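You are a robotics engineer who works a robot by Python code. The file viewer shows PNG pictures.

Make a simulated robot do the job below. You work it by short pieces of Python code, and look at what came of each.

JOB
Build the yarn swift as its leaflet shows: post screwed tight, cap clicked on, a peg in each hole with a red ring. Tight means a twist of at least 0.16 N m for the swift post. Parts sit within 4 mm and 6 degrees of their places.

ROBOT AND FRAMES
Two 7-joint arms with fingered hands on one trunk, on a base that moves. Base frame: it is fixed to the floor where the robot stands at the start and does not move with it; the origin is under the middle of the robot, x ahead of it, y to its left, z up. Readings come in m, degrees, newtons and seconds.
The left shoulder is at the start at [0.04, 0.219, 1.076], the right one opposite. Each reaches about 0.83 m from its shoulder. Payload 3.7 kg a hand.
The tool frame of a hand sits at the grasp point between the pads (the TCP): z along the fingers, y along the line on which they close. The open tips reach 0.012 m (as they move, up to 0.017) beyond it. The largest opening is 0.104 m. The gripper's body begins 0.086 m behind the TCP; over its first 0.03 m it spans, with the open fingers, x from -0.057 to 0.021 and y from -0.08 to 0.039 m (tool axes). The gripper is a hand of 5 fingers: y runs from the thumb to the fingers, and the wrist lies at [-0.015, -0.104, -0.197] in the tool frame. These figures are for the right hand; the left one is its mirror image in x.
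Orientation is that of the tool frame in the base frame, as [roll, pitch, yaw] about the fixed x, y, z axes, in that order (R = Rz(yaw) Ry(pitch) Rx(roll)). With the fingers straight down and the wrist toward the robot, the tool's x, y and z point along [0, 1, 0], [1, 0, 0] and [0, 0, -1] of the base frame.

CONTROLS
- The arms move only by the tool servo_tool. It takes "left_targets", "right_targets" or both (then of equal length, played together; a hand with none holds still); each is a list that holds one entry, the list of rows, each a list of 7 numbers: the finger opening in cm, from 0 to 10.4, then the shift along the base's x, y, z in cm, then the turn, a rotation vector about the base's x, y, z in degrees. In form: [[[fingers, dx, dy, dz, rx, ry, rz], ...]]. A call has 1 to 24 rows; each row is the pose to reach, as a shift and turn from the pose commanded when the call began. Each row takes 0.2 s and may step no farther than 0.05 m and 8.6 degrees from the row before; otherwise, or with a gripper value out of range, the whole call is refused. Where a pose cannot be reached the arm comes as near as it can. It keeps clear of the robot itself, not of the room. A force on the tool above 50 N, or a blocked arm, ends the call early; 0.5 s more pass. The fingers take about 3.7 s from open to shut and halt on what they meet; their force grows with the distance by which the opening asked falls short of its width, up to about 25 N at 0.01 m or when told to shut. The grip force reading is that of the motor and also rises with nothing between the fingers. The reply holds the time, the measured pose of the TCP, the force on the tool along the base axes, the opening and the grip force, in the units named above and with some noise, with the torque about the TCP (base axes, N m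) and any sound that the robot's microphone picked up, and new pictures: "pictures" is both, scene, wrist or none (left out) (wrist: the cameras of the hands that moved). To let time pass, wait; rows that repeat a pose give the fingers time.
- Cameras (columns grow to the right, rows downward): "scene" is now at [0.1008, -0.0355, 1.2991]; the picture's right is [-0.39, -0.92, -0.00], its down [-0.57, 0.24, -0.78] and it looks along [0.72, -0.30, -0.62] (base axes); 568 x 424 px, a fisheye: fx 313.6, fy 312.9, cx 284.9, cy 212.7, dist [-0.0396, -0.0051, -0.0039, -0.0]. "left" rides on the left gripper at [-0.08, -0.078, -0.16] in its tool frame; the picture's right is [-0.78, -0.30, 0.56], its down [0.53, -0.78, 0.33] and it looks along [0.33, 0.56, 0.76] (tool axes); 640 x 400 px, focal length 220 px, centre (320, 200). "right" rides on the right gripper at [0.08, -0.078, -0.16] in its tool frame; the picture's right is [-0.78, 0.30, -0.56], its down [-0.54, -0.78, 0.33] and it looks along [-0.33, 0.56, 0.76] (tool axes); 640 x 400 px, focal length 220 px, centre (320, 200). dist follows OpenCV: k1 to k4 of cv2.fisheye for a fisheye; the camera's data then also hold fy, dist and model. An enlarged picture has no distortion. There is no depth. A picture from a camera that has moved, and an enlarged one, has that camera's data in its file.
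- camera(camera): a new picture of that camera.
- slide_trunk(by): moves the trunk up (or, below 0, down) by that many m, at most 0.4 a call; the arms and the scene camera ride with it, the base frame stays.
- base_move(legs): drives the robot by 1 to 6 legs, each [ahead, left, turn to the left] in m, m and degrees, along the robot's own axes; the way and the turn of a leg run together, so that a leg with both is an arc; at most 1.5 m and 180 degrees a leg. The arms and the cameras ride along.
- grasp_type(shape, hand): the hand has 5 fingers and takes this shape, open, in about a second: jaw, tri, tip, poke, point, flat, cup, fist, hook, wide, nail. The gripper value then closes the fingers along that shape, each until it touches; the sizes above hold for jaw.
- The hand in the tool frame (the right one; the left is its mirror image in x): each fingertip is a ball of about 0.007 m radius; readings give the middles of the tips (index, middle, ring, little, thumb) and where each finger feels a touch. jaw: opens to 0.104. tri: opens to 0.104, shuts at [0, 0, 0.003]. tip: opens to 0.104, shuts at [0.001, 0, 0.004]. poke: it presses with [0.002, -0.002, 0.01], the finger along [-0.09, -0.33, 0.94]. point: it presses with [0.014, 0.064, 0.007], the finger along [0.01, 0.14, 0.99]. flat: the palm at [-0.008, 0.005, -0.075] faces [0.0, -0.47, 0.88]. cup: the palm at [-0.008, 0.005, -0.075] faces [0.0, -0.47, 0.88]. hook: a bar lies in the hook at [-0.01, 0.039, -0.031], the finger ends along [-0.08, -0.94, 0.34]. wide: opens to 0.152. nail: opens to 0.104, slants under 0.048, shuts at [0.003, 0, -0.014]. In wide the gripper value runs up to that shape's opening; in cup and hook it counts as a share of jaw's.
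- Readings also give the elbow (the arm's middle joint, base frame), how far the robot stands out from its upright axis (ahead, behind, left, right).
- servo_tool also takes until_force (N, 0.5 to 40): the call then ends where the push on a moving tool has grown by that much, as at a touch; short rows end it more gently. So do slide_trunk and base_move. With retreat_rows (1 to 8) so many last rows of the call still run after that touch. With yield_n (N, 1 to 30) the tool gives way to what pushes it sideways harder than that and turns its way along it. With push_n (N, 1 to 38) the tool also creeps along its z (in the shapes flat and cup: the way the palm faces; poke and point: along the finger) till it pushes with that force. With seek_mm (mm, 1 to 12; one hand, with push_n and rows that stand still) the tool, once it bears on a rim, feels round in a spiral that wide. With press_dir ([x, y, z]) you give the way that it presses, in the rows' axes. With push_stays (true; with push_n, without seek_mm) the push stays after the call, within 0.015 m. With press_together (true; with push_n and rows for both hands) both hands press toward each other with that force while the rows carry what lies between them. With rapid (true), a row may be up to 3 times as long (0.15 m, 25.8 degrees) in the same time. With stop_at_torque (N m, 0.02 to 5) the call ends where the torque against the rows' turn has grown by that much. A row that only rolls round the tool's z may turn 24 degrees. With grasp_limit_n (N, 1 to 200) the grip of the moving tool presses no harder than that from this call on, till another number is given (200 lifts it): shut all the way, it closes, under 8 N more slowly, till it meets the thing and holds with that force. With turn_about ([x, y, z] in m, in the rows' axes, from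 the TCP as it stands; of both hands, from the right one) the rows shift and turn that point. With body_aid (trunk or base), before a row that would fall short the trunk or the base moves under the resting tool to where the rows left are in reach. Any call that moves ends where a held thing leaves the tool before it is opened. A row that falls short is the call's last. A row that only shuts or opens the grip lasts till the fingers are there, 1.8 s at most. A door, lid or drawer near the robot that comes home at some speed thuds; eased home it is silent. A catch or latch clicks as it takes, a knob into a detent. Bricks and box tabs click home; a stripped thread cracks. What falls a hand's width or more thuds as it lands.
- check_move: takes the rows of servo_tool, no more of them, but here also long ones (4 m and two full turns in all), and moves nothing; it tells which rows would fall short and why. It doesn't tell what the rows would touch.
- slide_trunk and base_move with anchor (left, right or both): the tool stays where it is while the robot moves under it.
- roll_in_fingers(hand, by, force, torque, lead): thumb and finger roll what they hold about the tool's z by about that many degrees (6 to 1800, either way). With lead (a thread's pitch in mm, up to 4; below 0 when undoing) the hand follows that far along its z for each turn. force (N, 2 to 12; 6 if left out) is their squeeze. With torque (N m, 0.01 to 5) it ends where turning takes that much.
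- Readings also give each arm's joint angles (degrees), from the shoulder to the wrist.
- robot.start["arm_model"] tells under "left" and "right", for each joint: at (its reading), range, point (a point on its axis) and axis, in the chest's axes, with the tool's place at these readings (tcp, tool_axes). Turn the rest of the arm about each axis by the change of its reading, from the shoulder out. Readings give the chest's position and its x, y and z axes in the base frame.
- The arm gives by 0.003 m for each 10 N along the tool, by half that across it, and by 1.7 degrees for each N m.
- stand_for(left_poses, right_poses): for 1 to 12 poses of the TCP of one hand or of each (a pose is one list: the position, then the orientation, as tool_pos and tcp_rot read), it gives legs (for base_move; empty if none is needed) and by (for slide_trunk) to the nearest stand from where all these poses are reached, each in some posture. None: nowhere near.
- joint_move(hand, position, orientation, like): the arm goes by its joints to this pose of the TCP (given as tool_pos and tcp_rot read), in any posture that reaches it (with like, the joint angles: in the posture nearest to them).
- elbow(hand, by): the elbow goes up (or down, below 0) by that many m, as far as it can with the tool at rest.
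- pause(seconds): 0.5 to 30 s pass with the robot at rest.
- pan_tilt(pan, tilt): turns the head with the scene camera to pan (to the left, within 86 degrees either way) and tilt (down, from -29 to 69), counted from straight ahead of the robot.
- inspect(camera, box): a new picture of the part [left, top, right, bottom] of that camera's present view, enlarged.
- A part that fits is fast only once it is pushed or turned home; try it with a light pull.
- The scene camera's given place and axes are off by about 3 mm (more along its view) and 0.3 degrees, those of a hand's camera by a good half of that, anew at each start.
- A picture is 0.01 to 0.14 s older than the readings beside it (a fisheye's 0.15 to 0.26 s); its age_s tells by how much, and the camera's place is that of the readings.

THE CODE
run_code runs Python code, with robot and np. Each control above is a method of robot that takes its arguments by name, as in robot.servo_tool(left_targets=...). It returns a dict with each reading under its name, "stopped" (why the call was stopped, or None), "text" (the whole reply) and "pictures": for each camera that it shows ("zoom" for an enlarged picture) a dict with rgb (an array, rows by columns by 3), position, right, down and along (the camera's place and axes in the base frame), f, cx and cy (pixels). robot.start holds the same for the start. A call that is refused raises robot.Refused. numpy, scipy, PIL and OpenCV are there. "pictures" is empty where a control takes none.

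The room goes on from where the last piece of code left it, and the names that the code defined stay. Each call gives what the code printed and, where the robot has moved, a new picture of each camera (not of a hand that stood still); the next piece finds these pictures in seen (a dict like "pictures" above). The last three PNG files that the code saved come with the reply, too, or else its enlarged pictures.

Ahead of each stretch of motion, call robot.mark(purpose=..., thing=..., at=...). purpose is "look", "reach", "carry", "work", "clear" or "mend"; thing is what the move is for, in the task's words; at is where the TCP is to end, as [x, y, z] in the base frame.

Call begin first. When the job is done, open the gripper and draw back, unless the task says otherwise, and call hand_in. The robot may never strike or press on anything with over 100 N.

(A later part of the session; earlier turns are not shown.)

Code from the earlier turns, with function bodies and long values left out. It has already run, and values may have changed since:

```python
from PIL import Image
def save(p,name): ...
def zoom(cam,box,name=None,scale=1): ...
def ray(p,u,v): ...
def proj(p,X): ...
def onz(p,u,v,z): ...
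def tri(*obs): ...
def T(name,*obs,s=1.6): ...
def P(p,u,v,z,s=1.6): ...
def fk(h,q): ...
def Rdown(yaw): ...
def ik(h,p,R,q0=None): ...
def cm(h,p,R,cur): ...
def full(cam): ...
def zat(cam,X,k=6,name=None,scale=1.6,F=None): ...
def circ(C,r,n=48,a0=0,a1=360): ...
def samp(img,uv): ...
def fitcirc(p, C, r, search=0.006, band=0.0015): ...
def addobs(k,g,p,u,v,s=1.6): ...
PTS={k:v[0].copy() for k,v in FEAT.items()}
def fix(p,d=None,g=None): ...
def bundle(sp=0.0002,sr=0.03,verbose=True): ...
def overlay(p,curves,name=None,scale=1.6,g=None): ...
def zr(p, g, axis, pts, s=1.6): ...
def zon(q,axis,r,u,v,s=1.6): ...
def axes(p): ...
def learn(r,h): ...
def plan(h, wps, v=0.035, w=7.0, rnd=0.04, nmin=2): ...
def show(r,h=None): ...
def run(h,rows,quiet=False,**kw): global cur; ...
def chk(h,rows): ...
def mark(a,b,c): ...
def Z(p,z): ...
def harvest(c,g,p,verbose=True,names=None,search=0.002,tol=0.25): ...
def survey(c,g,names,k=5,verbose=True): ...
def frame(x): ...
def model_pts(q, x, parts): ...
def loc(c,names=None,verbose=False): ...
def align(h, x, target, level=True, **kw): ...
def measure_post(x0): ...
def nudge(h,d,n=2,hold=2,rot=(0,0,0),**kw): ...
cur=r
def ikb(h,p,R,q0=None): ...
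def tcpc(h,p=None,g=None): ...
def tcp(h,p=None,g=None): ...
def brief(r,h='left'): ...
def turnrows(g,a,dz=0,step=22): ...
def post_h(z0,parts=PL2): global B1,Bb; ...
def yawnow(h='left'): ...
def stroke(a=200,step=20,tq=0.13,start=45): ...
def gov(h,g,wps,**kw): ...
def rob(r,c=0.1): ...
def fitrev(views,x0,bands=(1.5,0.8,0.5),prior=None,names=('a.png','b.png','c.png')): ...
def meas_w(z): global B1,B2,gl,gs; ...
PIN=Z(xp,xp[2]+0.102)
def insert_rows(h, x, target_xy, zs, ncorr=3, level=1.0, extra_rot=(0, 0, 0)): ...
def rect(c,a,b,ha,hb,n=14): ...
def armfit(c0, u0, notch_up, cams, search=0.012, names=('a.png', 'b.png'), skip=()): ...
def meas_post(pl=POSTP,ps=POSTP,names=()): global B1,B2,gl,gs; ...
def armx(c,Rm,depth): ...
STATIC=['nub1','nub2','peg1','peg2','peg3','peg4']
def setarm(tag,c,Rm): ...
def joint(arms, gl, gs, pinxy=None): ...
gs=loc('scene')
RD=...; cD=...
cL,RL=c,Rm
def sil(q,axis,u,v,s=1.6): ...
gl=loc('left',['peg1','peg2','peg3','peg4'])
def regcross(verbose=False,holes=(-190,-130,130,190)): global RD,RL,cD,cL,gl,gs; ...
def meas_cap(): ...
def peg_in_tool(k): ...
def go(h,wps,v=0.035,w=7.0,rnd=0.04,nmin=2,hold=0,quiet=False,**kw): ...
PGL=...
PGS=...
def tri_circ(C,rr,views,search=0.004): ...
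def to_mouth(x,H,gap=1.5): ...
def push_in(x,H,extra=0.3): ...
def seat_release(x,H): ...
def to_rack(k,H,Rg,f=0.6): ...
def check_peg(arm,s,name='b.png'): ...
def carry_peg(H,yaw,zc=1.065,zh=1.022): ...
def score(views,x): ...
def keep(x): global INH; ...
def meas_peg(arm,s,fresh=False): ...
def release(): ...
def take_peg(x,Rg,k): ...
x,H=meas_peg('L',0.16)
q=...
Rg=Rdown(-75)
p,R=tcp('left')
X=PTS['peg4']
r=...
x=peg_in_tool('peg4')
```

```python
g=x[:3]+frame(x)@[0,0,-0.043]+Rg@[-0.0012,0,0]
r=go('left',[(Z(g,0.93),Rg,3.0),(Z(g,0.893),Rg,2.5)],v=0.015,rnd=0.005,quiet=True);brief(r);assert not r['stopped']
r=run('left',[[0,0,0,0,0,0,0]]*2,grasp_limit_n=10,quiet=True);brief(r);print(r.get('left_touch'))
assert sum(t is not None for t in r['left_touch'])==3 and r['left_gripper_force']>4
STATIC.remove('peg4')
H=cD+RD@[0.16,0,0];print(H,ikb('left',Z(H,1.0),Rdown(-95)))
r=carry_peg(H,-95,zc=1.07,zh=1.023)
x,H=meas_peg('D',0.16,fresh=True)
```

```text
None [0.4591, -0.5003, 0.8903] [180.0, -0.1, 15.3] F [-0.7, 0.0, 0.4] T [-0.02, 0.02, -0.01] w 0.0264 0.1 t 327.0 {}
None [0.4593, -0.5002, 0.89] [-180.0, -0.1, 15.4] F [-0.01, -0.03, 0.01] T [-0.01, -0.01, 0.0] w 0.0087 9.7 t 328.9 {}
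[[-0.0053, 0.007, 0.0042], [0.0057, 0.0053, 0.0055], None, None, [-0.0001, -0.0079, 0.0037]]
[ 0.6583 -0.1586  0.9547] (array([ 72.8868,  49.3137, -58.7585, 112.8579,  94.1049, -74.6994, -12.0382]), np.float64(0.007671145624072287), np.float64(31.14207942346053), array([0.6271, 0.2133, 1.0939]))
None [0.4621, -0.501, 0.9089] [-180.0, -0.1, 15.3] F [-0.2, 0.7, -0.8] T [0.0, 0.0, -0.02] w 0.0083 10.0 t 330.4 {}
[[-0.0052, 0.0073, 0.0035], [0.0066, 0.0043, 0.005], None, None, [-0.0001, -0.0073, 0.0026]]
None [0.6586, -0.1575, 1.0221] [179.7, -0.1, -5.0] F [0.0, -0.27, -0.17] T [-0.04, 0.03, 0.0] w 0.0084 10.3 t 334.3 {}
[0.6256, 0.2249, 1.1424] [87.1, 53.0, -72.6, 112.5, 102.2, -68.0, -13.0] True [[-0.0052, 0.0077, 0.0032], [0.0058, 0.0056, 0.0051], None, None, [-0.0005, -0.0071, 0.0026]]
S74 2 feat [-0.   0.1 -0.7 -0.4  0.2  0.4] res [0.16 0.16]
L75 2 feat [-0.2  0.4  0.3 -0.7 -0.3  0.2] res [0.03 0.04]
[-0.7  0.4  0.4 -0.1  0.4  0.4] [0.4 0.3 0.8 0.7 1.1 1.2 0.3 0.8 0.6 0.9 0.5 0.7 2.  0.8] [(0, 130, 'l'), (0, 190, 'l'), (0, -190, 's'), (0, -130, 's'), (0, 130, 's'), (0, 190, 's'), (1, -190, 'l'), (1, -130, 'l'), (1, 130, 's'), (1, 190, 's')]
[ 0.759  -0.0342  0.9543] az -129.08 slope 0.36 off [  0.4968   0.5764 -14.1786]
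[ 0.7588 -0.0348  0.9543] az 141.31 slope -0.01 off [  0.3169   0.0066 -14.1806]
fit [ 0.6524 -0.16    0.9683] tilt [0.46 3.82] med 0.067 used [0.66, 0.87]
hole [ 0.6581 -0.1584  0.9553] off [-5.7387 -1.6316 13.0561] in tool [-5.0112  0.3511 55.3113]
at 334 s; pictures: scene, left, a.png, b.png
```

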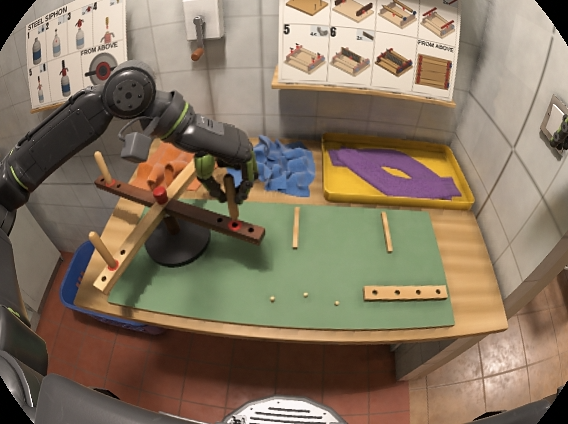

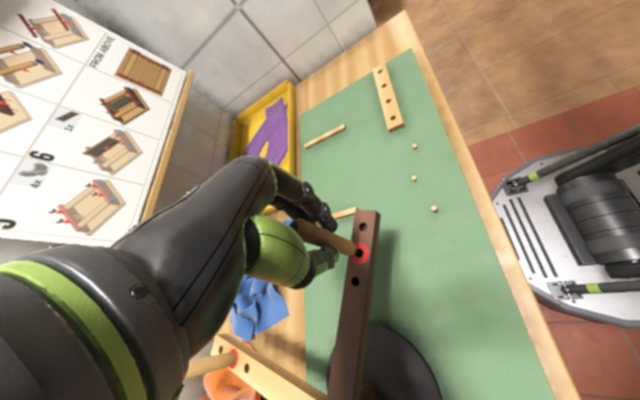

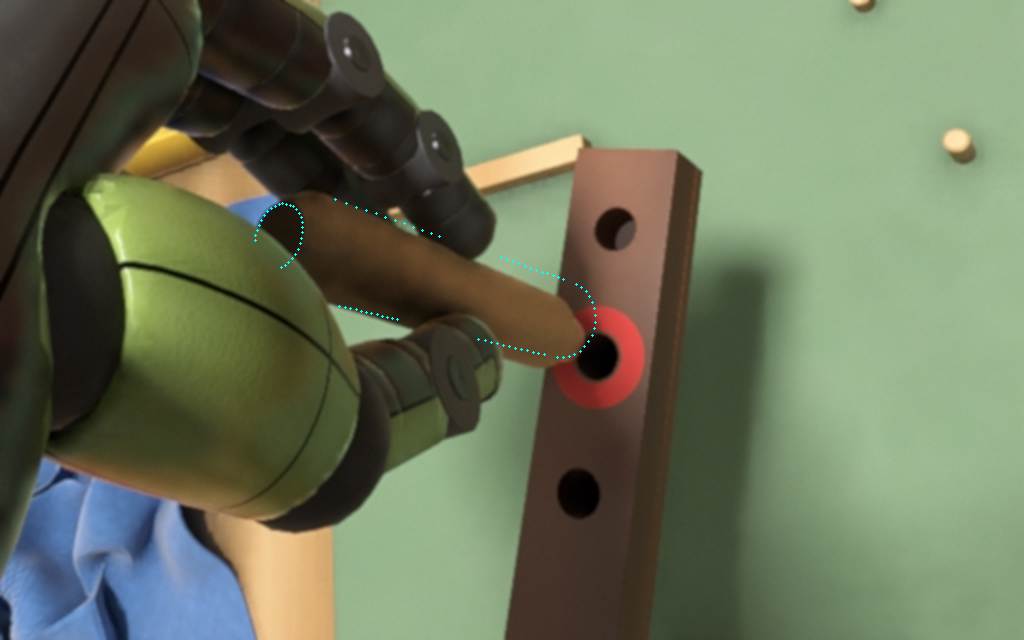

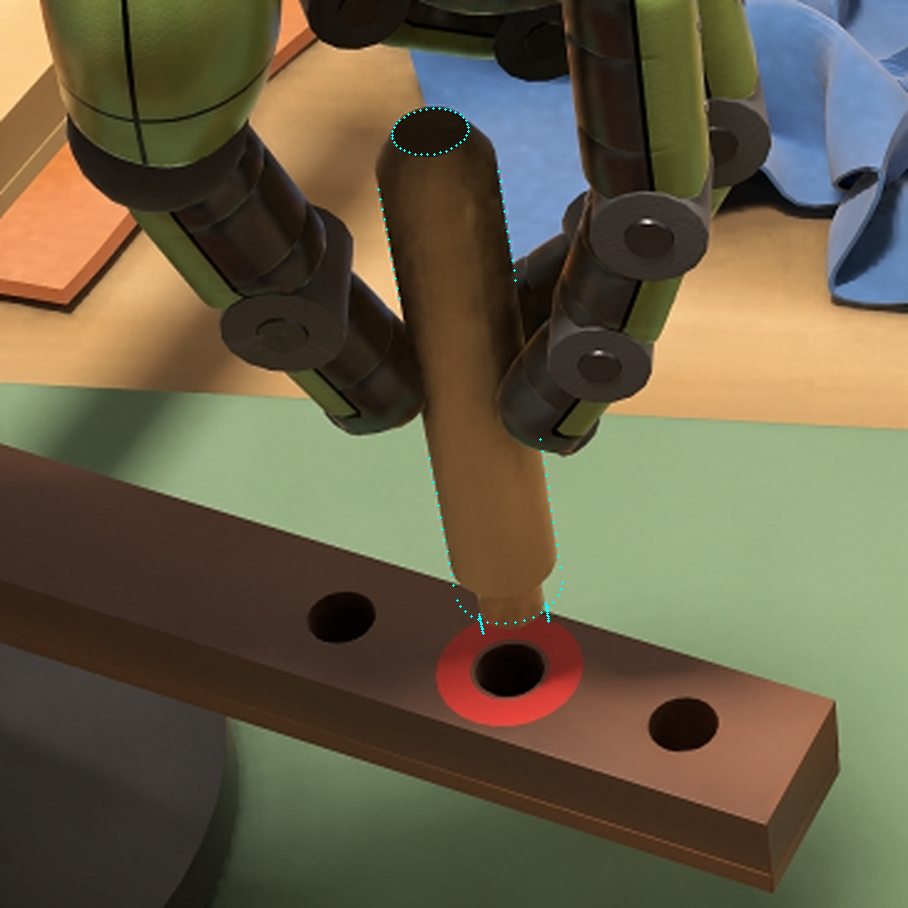

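```python
p,R=tcp('left',g=gl);A=zat('left',p-[0,0,0.03],3);B=zat('scene',p-[0,0,0.022],7)
qa,qb=fix(A,g=gl),fix(B,g=gs)
top=T('top',(qa,279,235),(qb,430,130));sh=T('sh',(qa,545,330),(qb,503,562));Hm=T('hole',(qa,597,356),(qb,509,669))
a=(top-sh)/np.linalg.norm(top-sh);print(a,np.linalg.norm(top-sh))
x=fitrev([(A,gl,PGL),(B,gs,PGS)],[*(sh-0.012*a),-a[1],a[0]],bands=(1,.8,.6,.5));print('off',(x[:3]-H)*1000);keep(x)
```

```text
top [ 0.6586 -0.1607  1.0655] [0.0933 0.0933]
sh [ 0.6575 -0.1602  0.9808] [0.1015 0.1015]
hole [ 0.6578 -0.1583  0.956 ] [0.0317 0.0317]
[ 0.0132 -0.007   0.9999] 0.08466471356856092
fit [ 0.6583 -0.1604  0.9689] tilt [ 0.19 -0.18] med 0.089 used [0.91, 0.94]
off [ 0.1412 -2.0328 13.6415]
at 334 s; pictures: a.png, b.png
```

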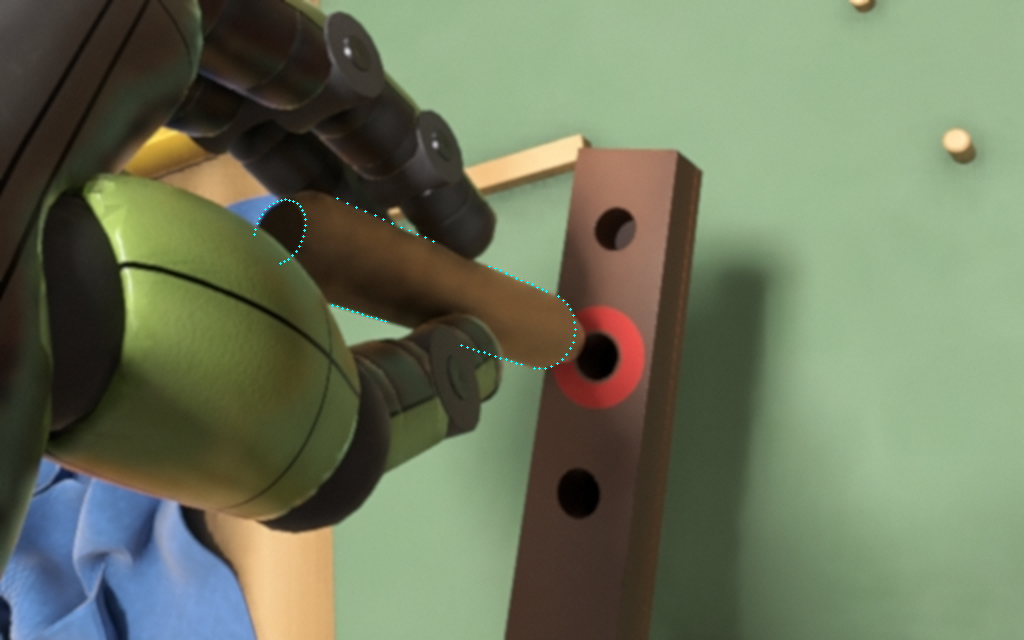

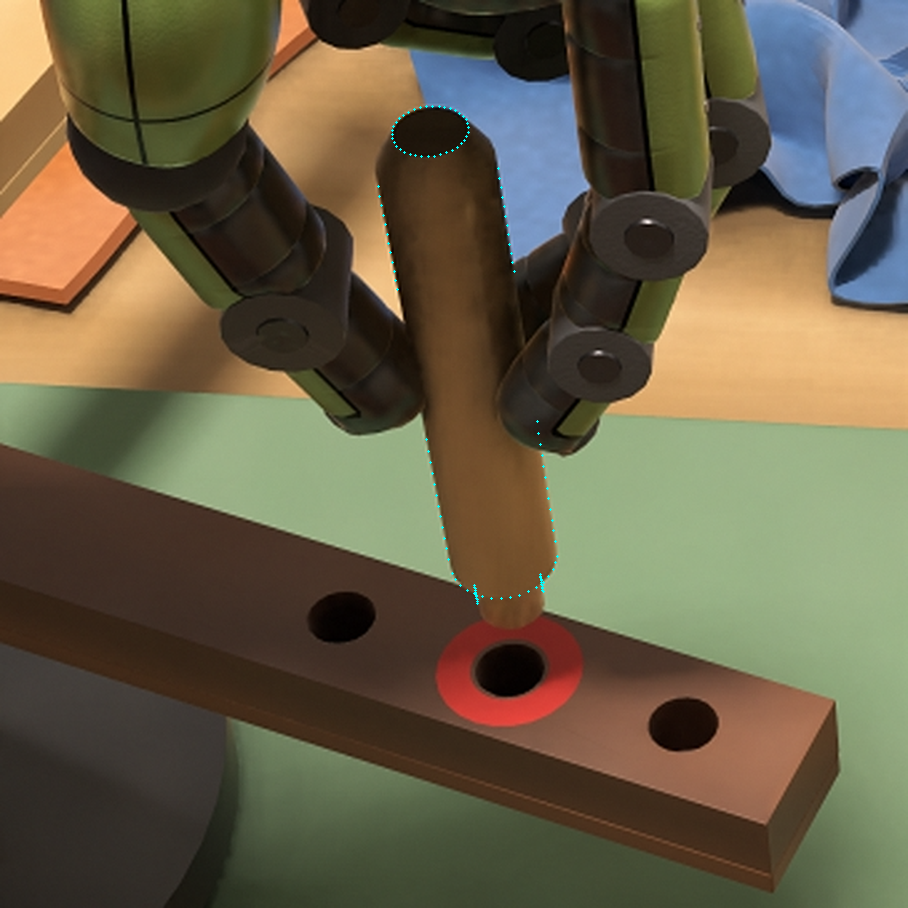

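```python
to_mouth(x,Hm,gap=2)
x,H=meas_peg('D',0.16)
if np.linalg.norm((x[:3]-H)[:2])<0.0014 and np.degrees(np.linalg.norm(x[3:]))<1.5:
    r=push_in(x,Z(x[:3]+0.75*(H-x[:3]),H[2]),extra=0.8)
    x,H=meas_peg('D',0.16)
```

```text
None [0.6598, -0.1553, 1.0098] [179.7, -0.1, -5.0] F [0.27, 0.15, 0.42] T [-0.01, 0.01, -0.02] w 0.0084 10.0 t 335.4 {}
S76 2 feat [-0.1  0.1 -0.7 -0.4  0.1  0.4] res [0.16 0.16]
L77 2 feat [ 0.1 -0.2  0.1  0.2  0.1  0.1] res [0.04 0.04]
[-0.3  0.1  0.   0.4  0.4  0.1] [0.2 0.2 0.9 0.6 0.3 0.4 0.4 1.  0.8 1.2 0.6 0.7 2.2 0.8] [(0, 130, 'l'), (0, 190, 'l'), (0, -190, 's'), (0, -130, 's'), (0, 130, 's'), (0, 190, 's'), (1, -190, 'l'), (1, -130, 'l'), (1, 130, 's'), (1, 190, 's')]
[ 0.759  -0.0342  0.9544] az -129.08 slope 0.32 off [  0.5154   0.5736 -14.0641]
[ 0.7588 -0.0348  0.9542] az 141.3 slope 0.11 off [  0.2981  -0.0301 -14.2623]
fit [ 0.6588 -0.1575  0.9571] tilt [ 0.21 -0.04] med 0.075 used [0.95, 0.94]
hole [ 0.6582 -0.1584  0.9553] off [0.6652 0.8925 1.8195] in tool [ 0.7585  0.2451 54.7467]
None [0.6586, -0.153, 0.9967] [179.7, -0.1, -5.0] F [0.06, -0.47, -0.05] T [-0.02, 0.01, 0.0] w 0.0085 9.8 t 337.8 {}
S78 2 feat [-0.1  0.1 -0.7 -0.4  0.1  0.5] res [0.18 0.18]
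L79 2 feat [ 0.1 -0.4 -0.2  0.7  0.3  0.2] res [0.06 0.06]
[-0.8 -0.2 -0.9  0.4  0.7  0.4] [0.2 0.5 0.8 0.8 0.3 0.5 0.5 0.8 0.2 0.9 0.9 2.4 0.6] [(0, 130, 'l'), (0, 190, 'l'), (0, -190, 's'), (0, -130, 's'), (0, 130, 's'), (0, 190, 's'), (1, -130, 'l'), (1, 130, 's'), (1, 190, 's')]
[ 0.7591 -0.0341  0.9543] az -129.2 slope 0.09 off [  0.6335   0.6741 -14.1348]
[ 0.7587 -0.0347  0.9543] az 141.37 slope 0.24 off [  0.2182   0.0948 -14.1226]
fit [ 0.6579 -0.1577  0.9432] tilt [-0.53  0.39] med 0.092 used [0.94, 0.94]
hole [ 0.658  -0.1581  0.9546] off [ -0.13     0.3998 -11.3929] in tool [ 0.4297  0.9778 54.5904]
at 338 s; pictures: scene, left, a.png, b.png
```

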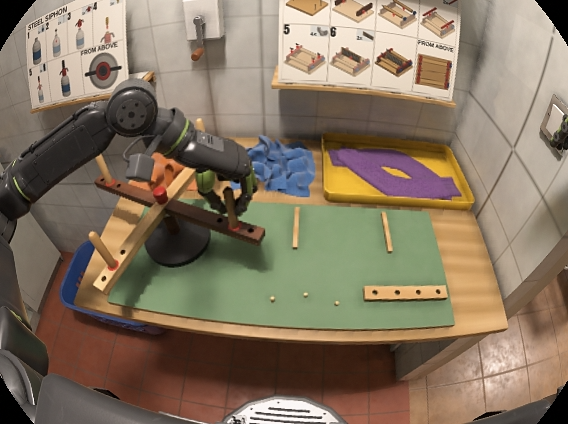

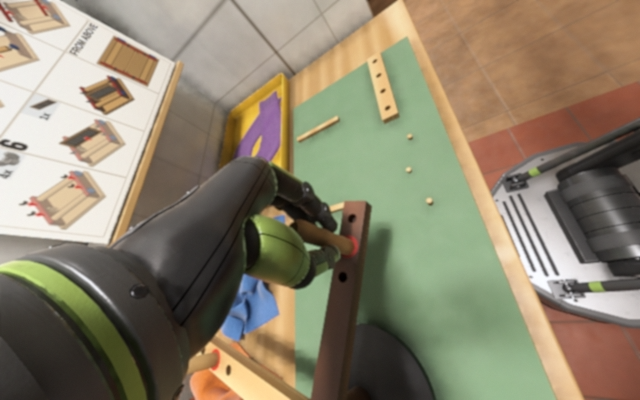

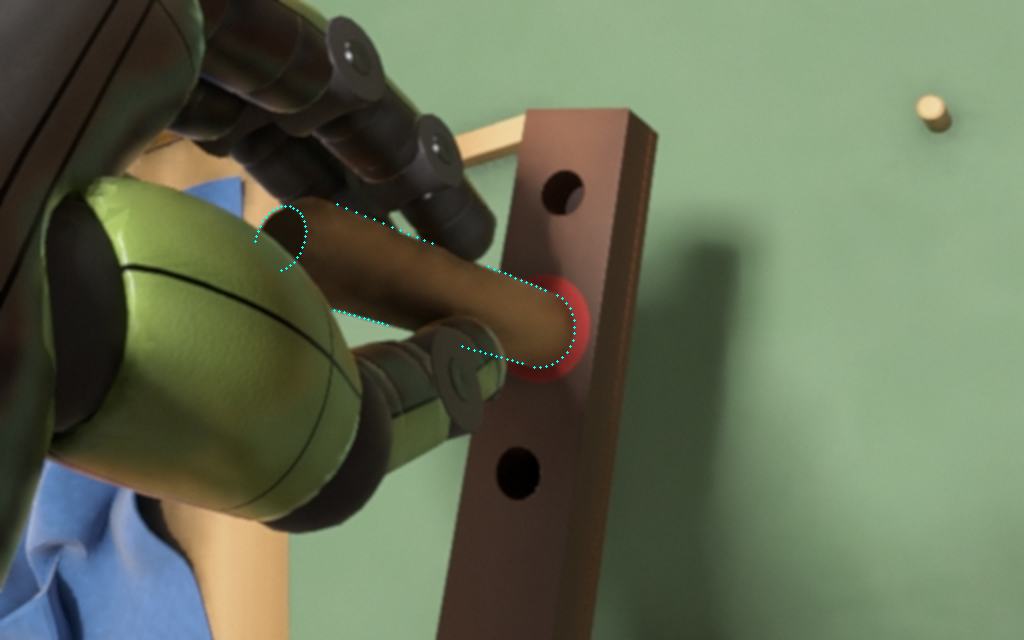

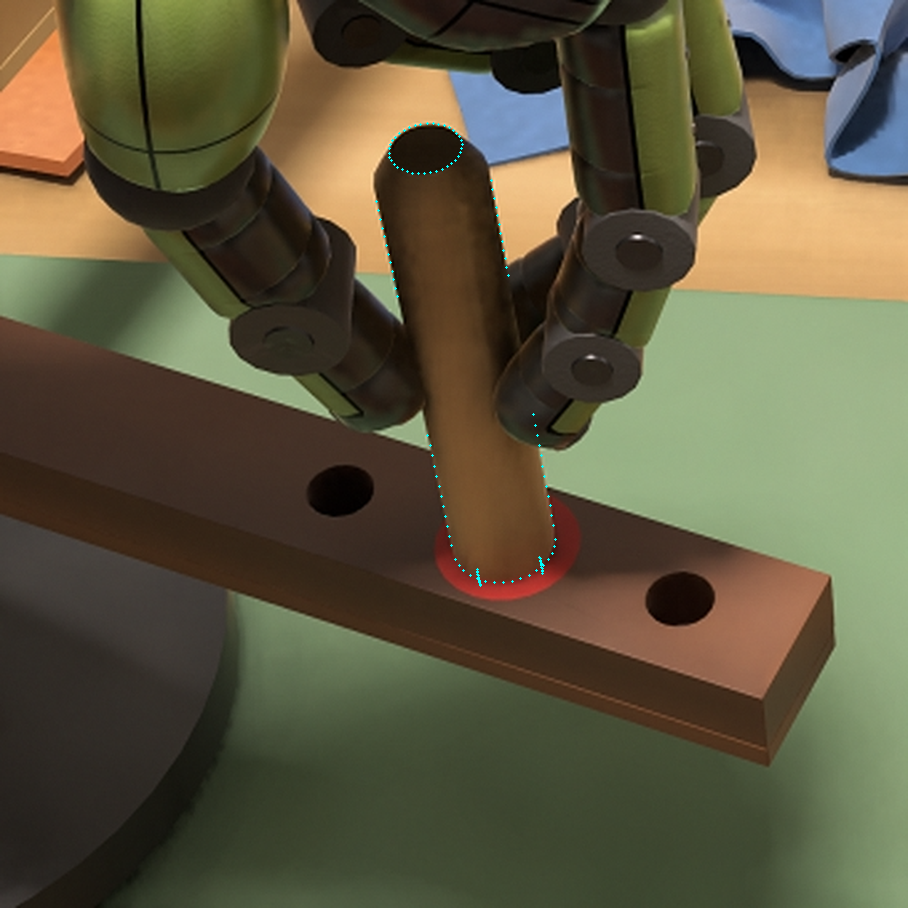

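```python
release()
p,R=tcp('left');E=np.array([0.61,0.12,1.135]);mark('clear','yarn swift',E)
r=go('left',[(Z(H,1.115),None,3.6),(E,Rdown(-80),7.0)],v=0.035,rnd=0.03,hold=3,quiet=True);brief(r);print(r['left_elbow'])
regcross()
ims=[]
for arm,s in (('D',-0.16),('L',-0.16),('L',0.16),('D',0.16)):
    c_,R_=(cD,RD) if arm=='D' else (cL,RL);Hh=c_+R_@[s,0,0]
    A=zat('left',Hh+[0,0,0.04],4);B=zat('scene',Hh+[0,0,0.04],7);pp=[('c',.097,.005,-180,170),('s',.014,.089,.008,(1,-1)),('c',.012,.008,-80,80)]
    xx=fitrev([(B,gs,pp)],[*(Hh-[0,0,0.0118]),0,0],bands=(2,1.5,1,.8,.5),prior=[.0002,.0002,.002,.1,.1],names=('t.png',));print(arm,s,((xx[:3]-Hh)*1000).round(1))
    ims.append(np.array(Image.open('t.png').resize((600,600))))
Image.fromarray(np.vstack([np.hstack(ims[:2]),np.hstack(ims[2:])])).save('a.png')
zat('scene',Z(PIN,0.95),2.6,'b.png',1.8);zat('scene',Z(PIN,0.93),8,'c.png');
```

```text
None [0.6588, -0.1529, 0.9968] [179.7, -0.1, -5.0] F [-0.05, -0.1, 0.04] T [0.01, -0.03, 0.02] w 0.0341 0.0 t 339.3 {}
None [0.6133, 0.1204, 1.1349] [179.7, 0.2, 9.4] F [0.24, -0.03, -0.02] T [0.0, -0.02, 0.01] w 0.0701 0.1 t 343.4 {}
[0.4344, 0.3823, 1.1588]
S80 2 feat [-0.   0.2 -0.3 -0.5  0.  -0. ] res [0.05 0.05]
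L81 2 feat [-0.6 -0.   0.1  0.1 -0.9  0.2] res [0.09 0.08]
[-1.3 -0.8 -0.8 -0.7  0.   0.2] [0.2 0.4 0.6 0.4 0.8 0.5 0.3 0.7 1.2 0.9 0.3 0.8 0.6 1.1 2.2 1.9] [(0, -190, 'l'), (0, 130, 'l'), (0, 190, 'l'), (0, -190, 's'), (0, -130, 's'), (0, 130, 's'), (0, 190, 's'), (1, 190, 'l'), (1, -190, 's'), (1, -130, 's'), (1, 130, 's'), (1, 190, 's')]
[ 0.759  -0.0341  0.9539] az -129.1 slope 0.04 off [  0.4976   0.7197 -14.5223]
[ 0.7588 -0.0345  0.9537] az 141.35 slope 0.11 off [  0.3497   0.2637 -14.7678]
fit [0.8599 0.0903 0.9424] tilt [ 0.19 -0.7 ] med 0.074 used [1.0]
D -0.16 [ -0.1   0.2 -11.4]
fit [ 0.8838 -0.1345  0.9417] tilt [ 0.02 -0.46] med 0.039 used [1.0]
L -0.16 [  0.    0.  -11.7]
fit [0.634  0.0653 0.9428] tilt [ 0.33 -0.31] med 0.038 used [0.99]
L 0.16 [  0.1  -0.1 -11.2]
fit [ 0.6581 -0.158   0.9422] tilt [-0.16 -0.3 ] med 0.053 used [0.99]
D 0.16 [  0.    0.2 -11.9]
at 343 s; pictures: scene, left, a.png, b.png, c.png
```

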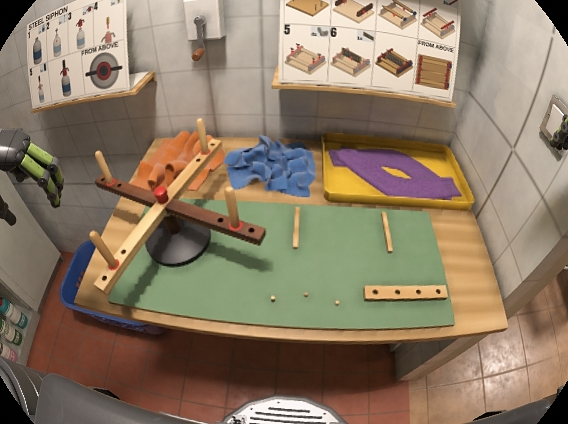

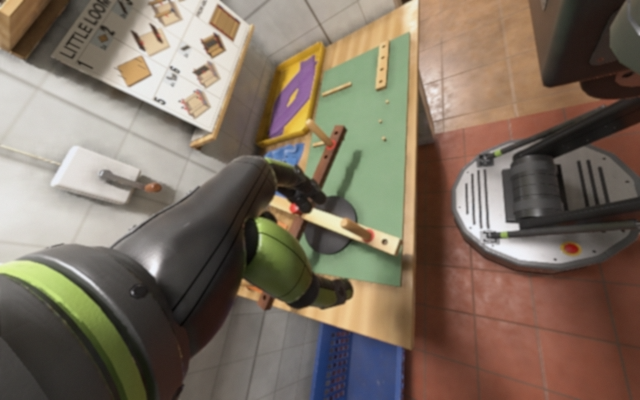

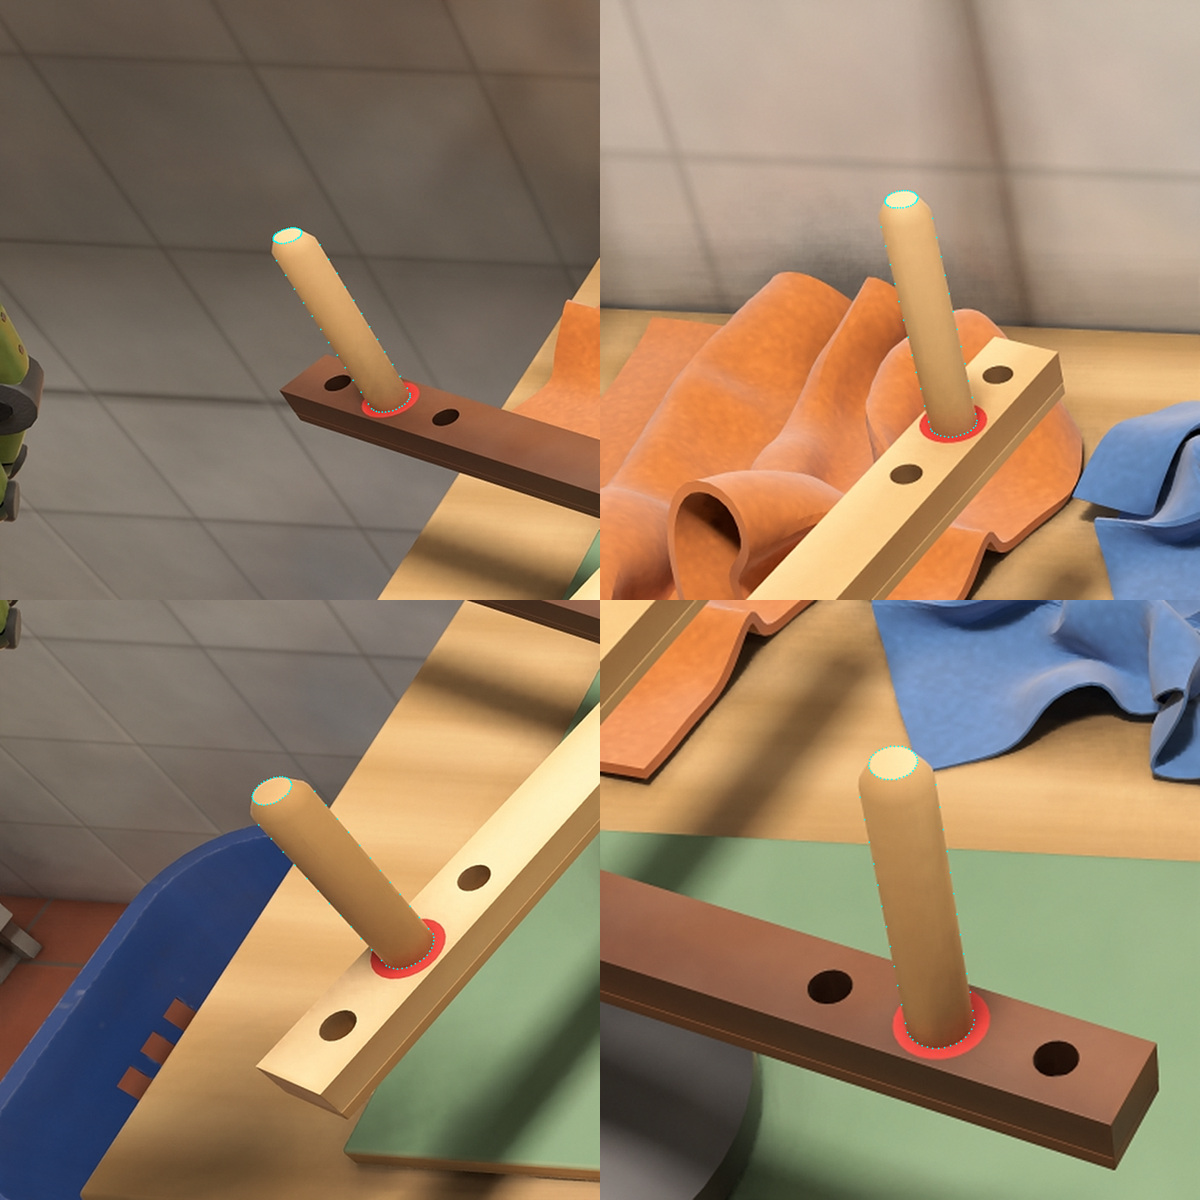

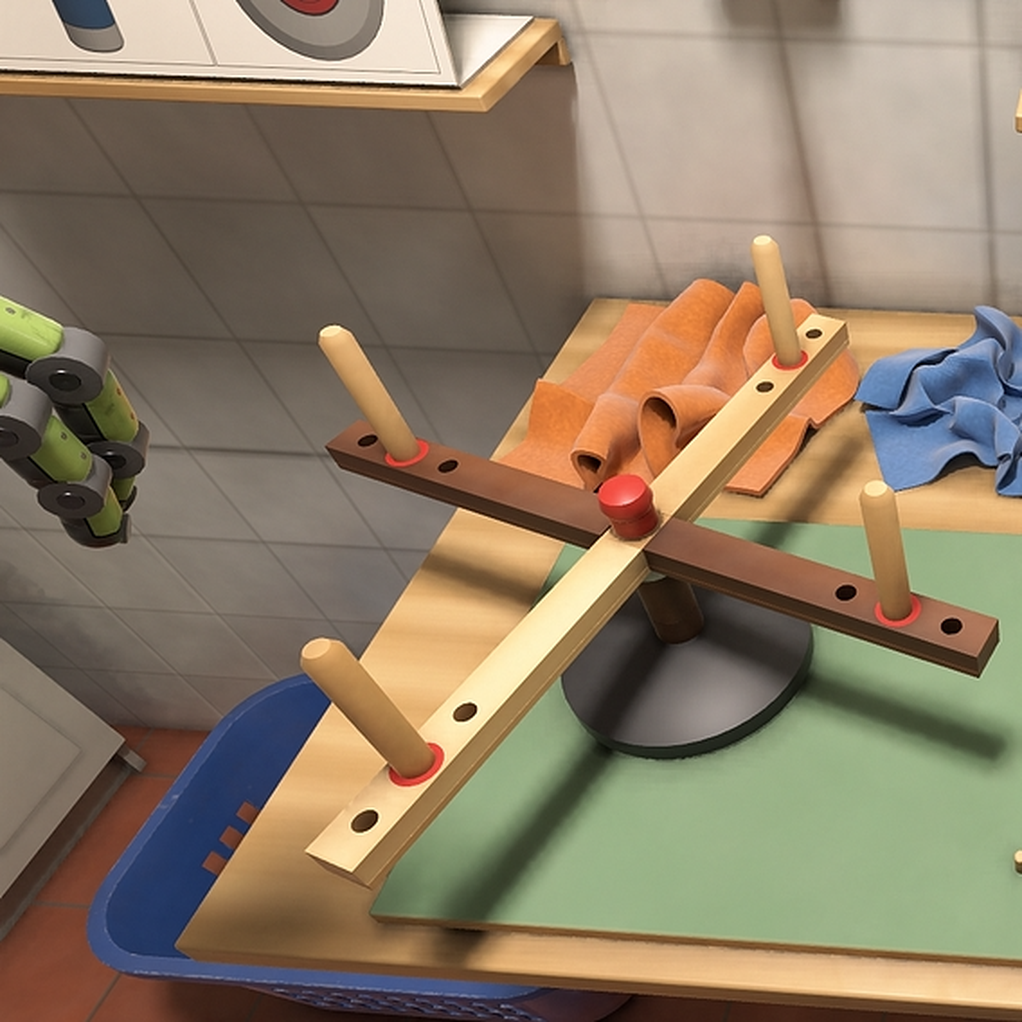

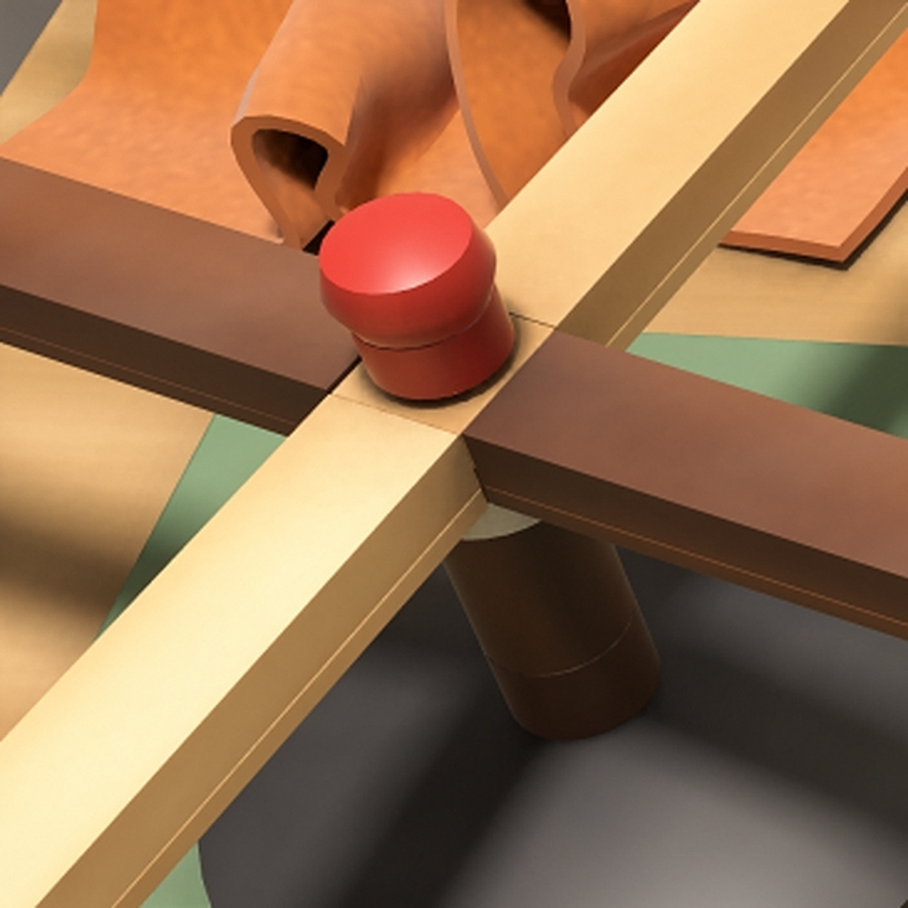

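Request:
hand_in()

```text
Handed in.
```

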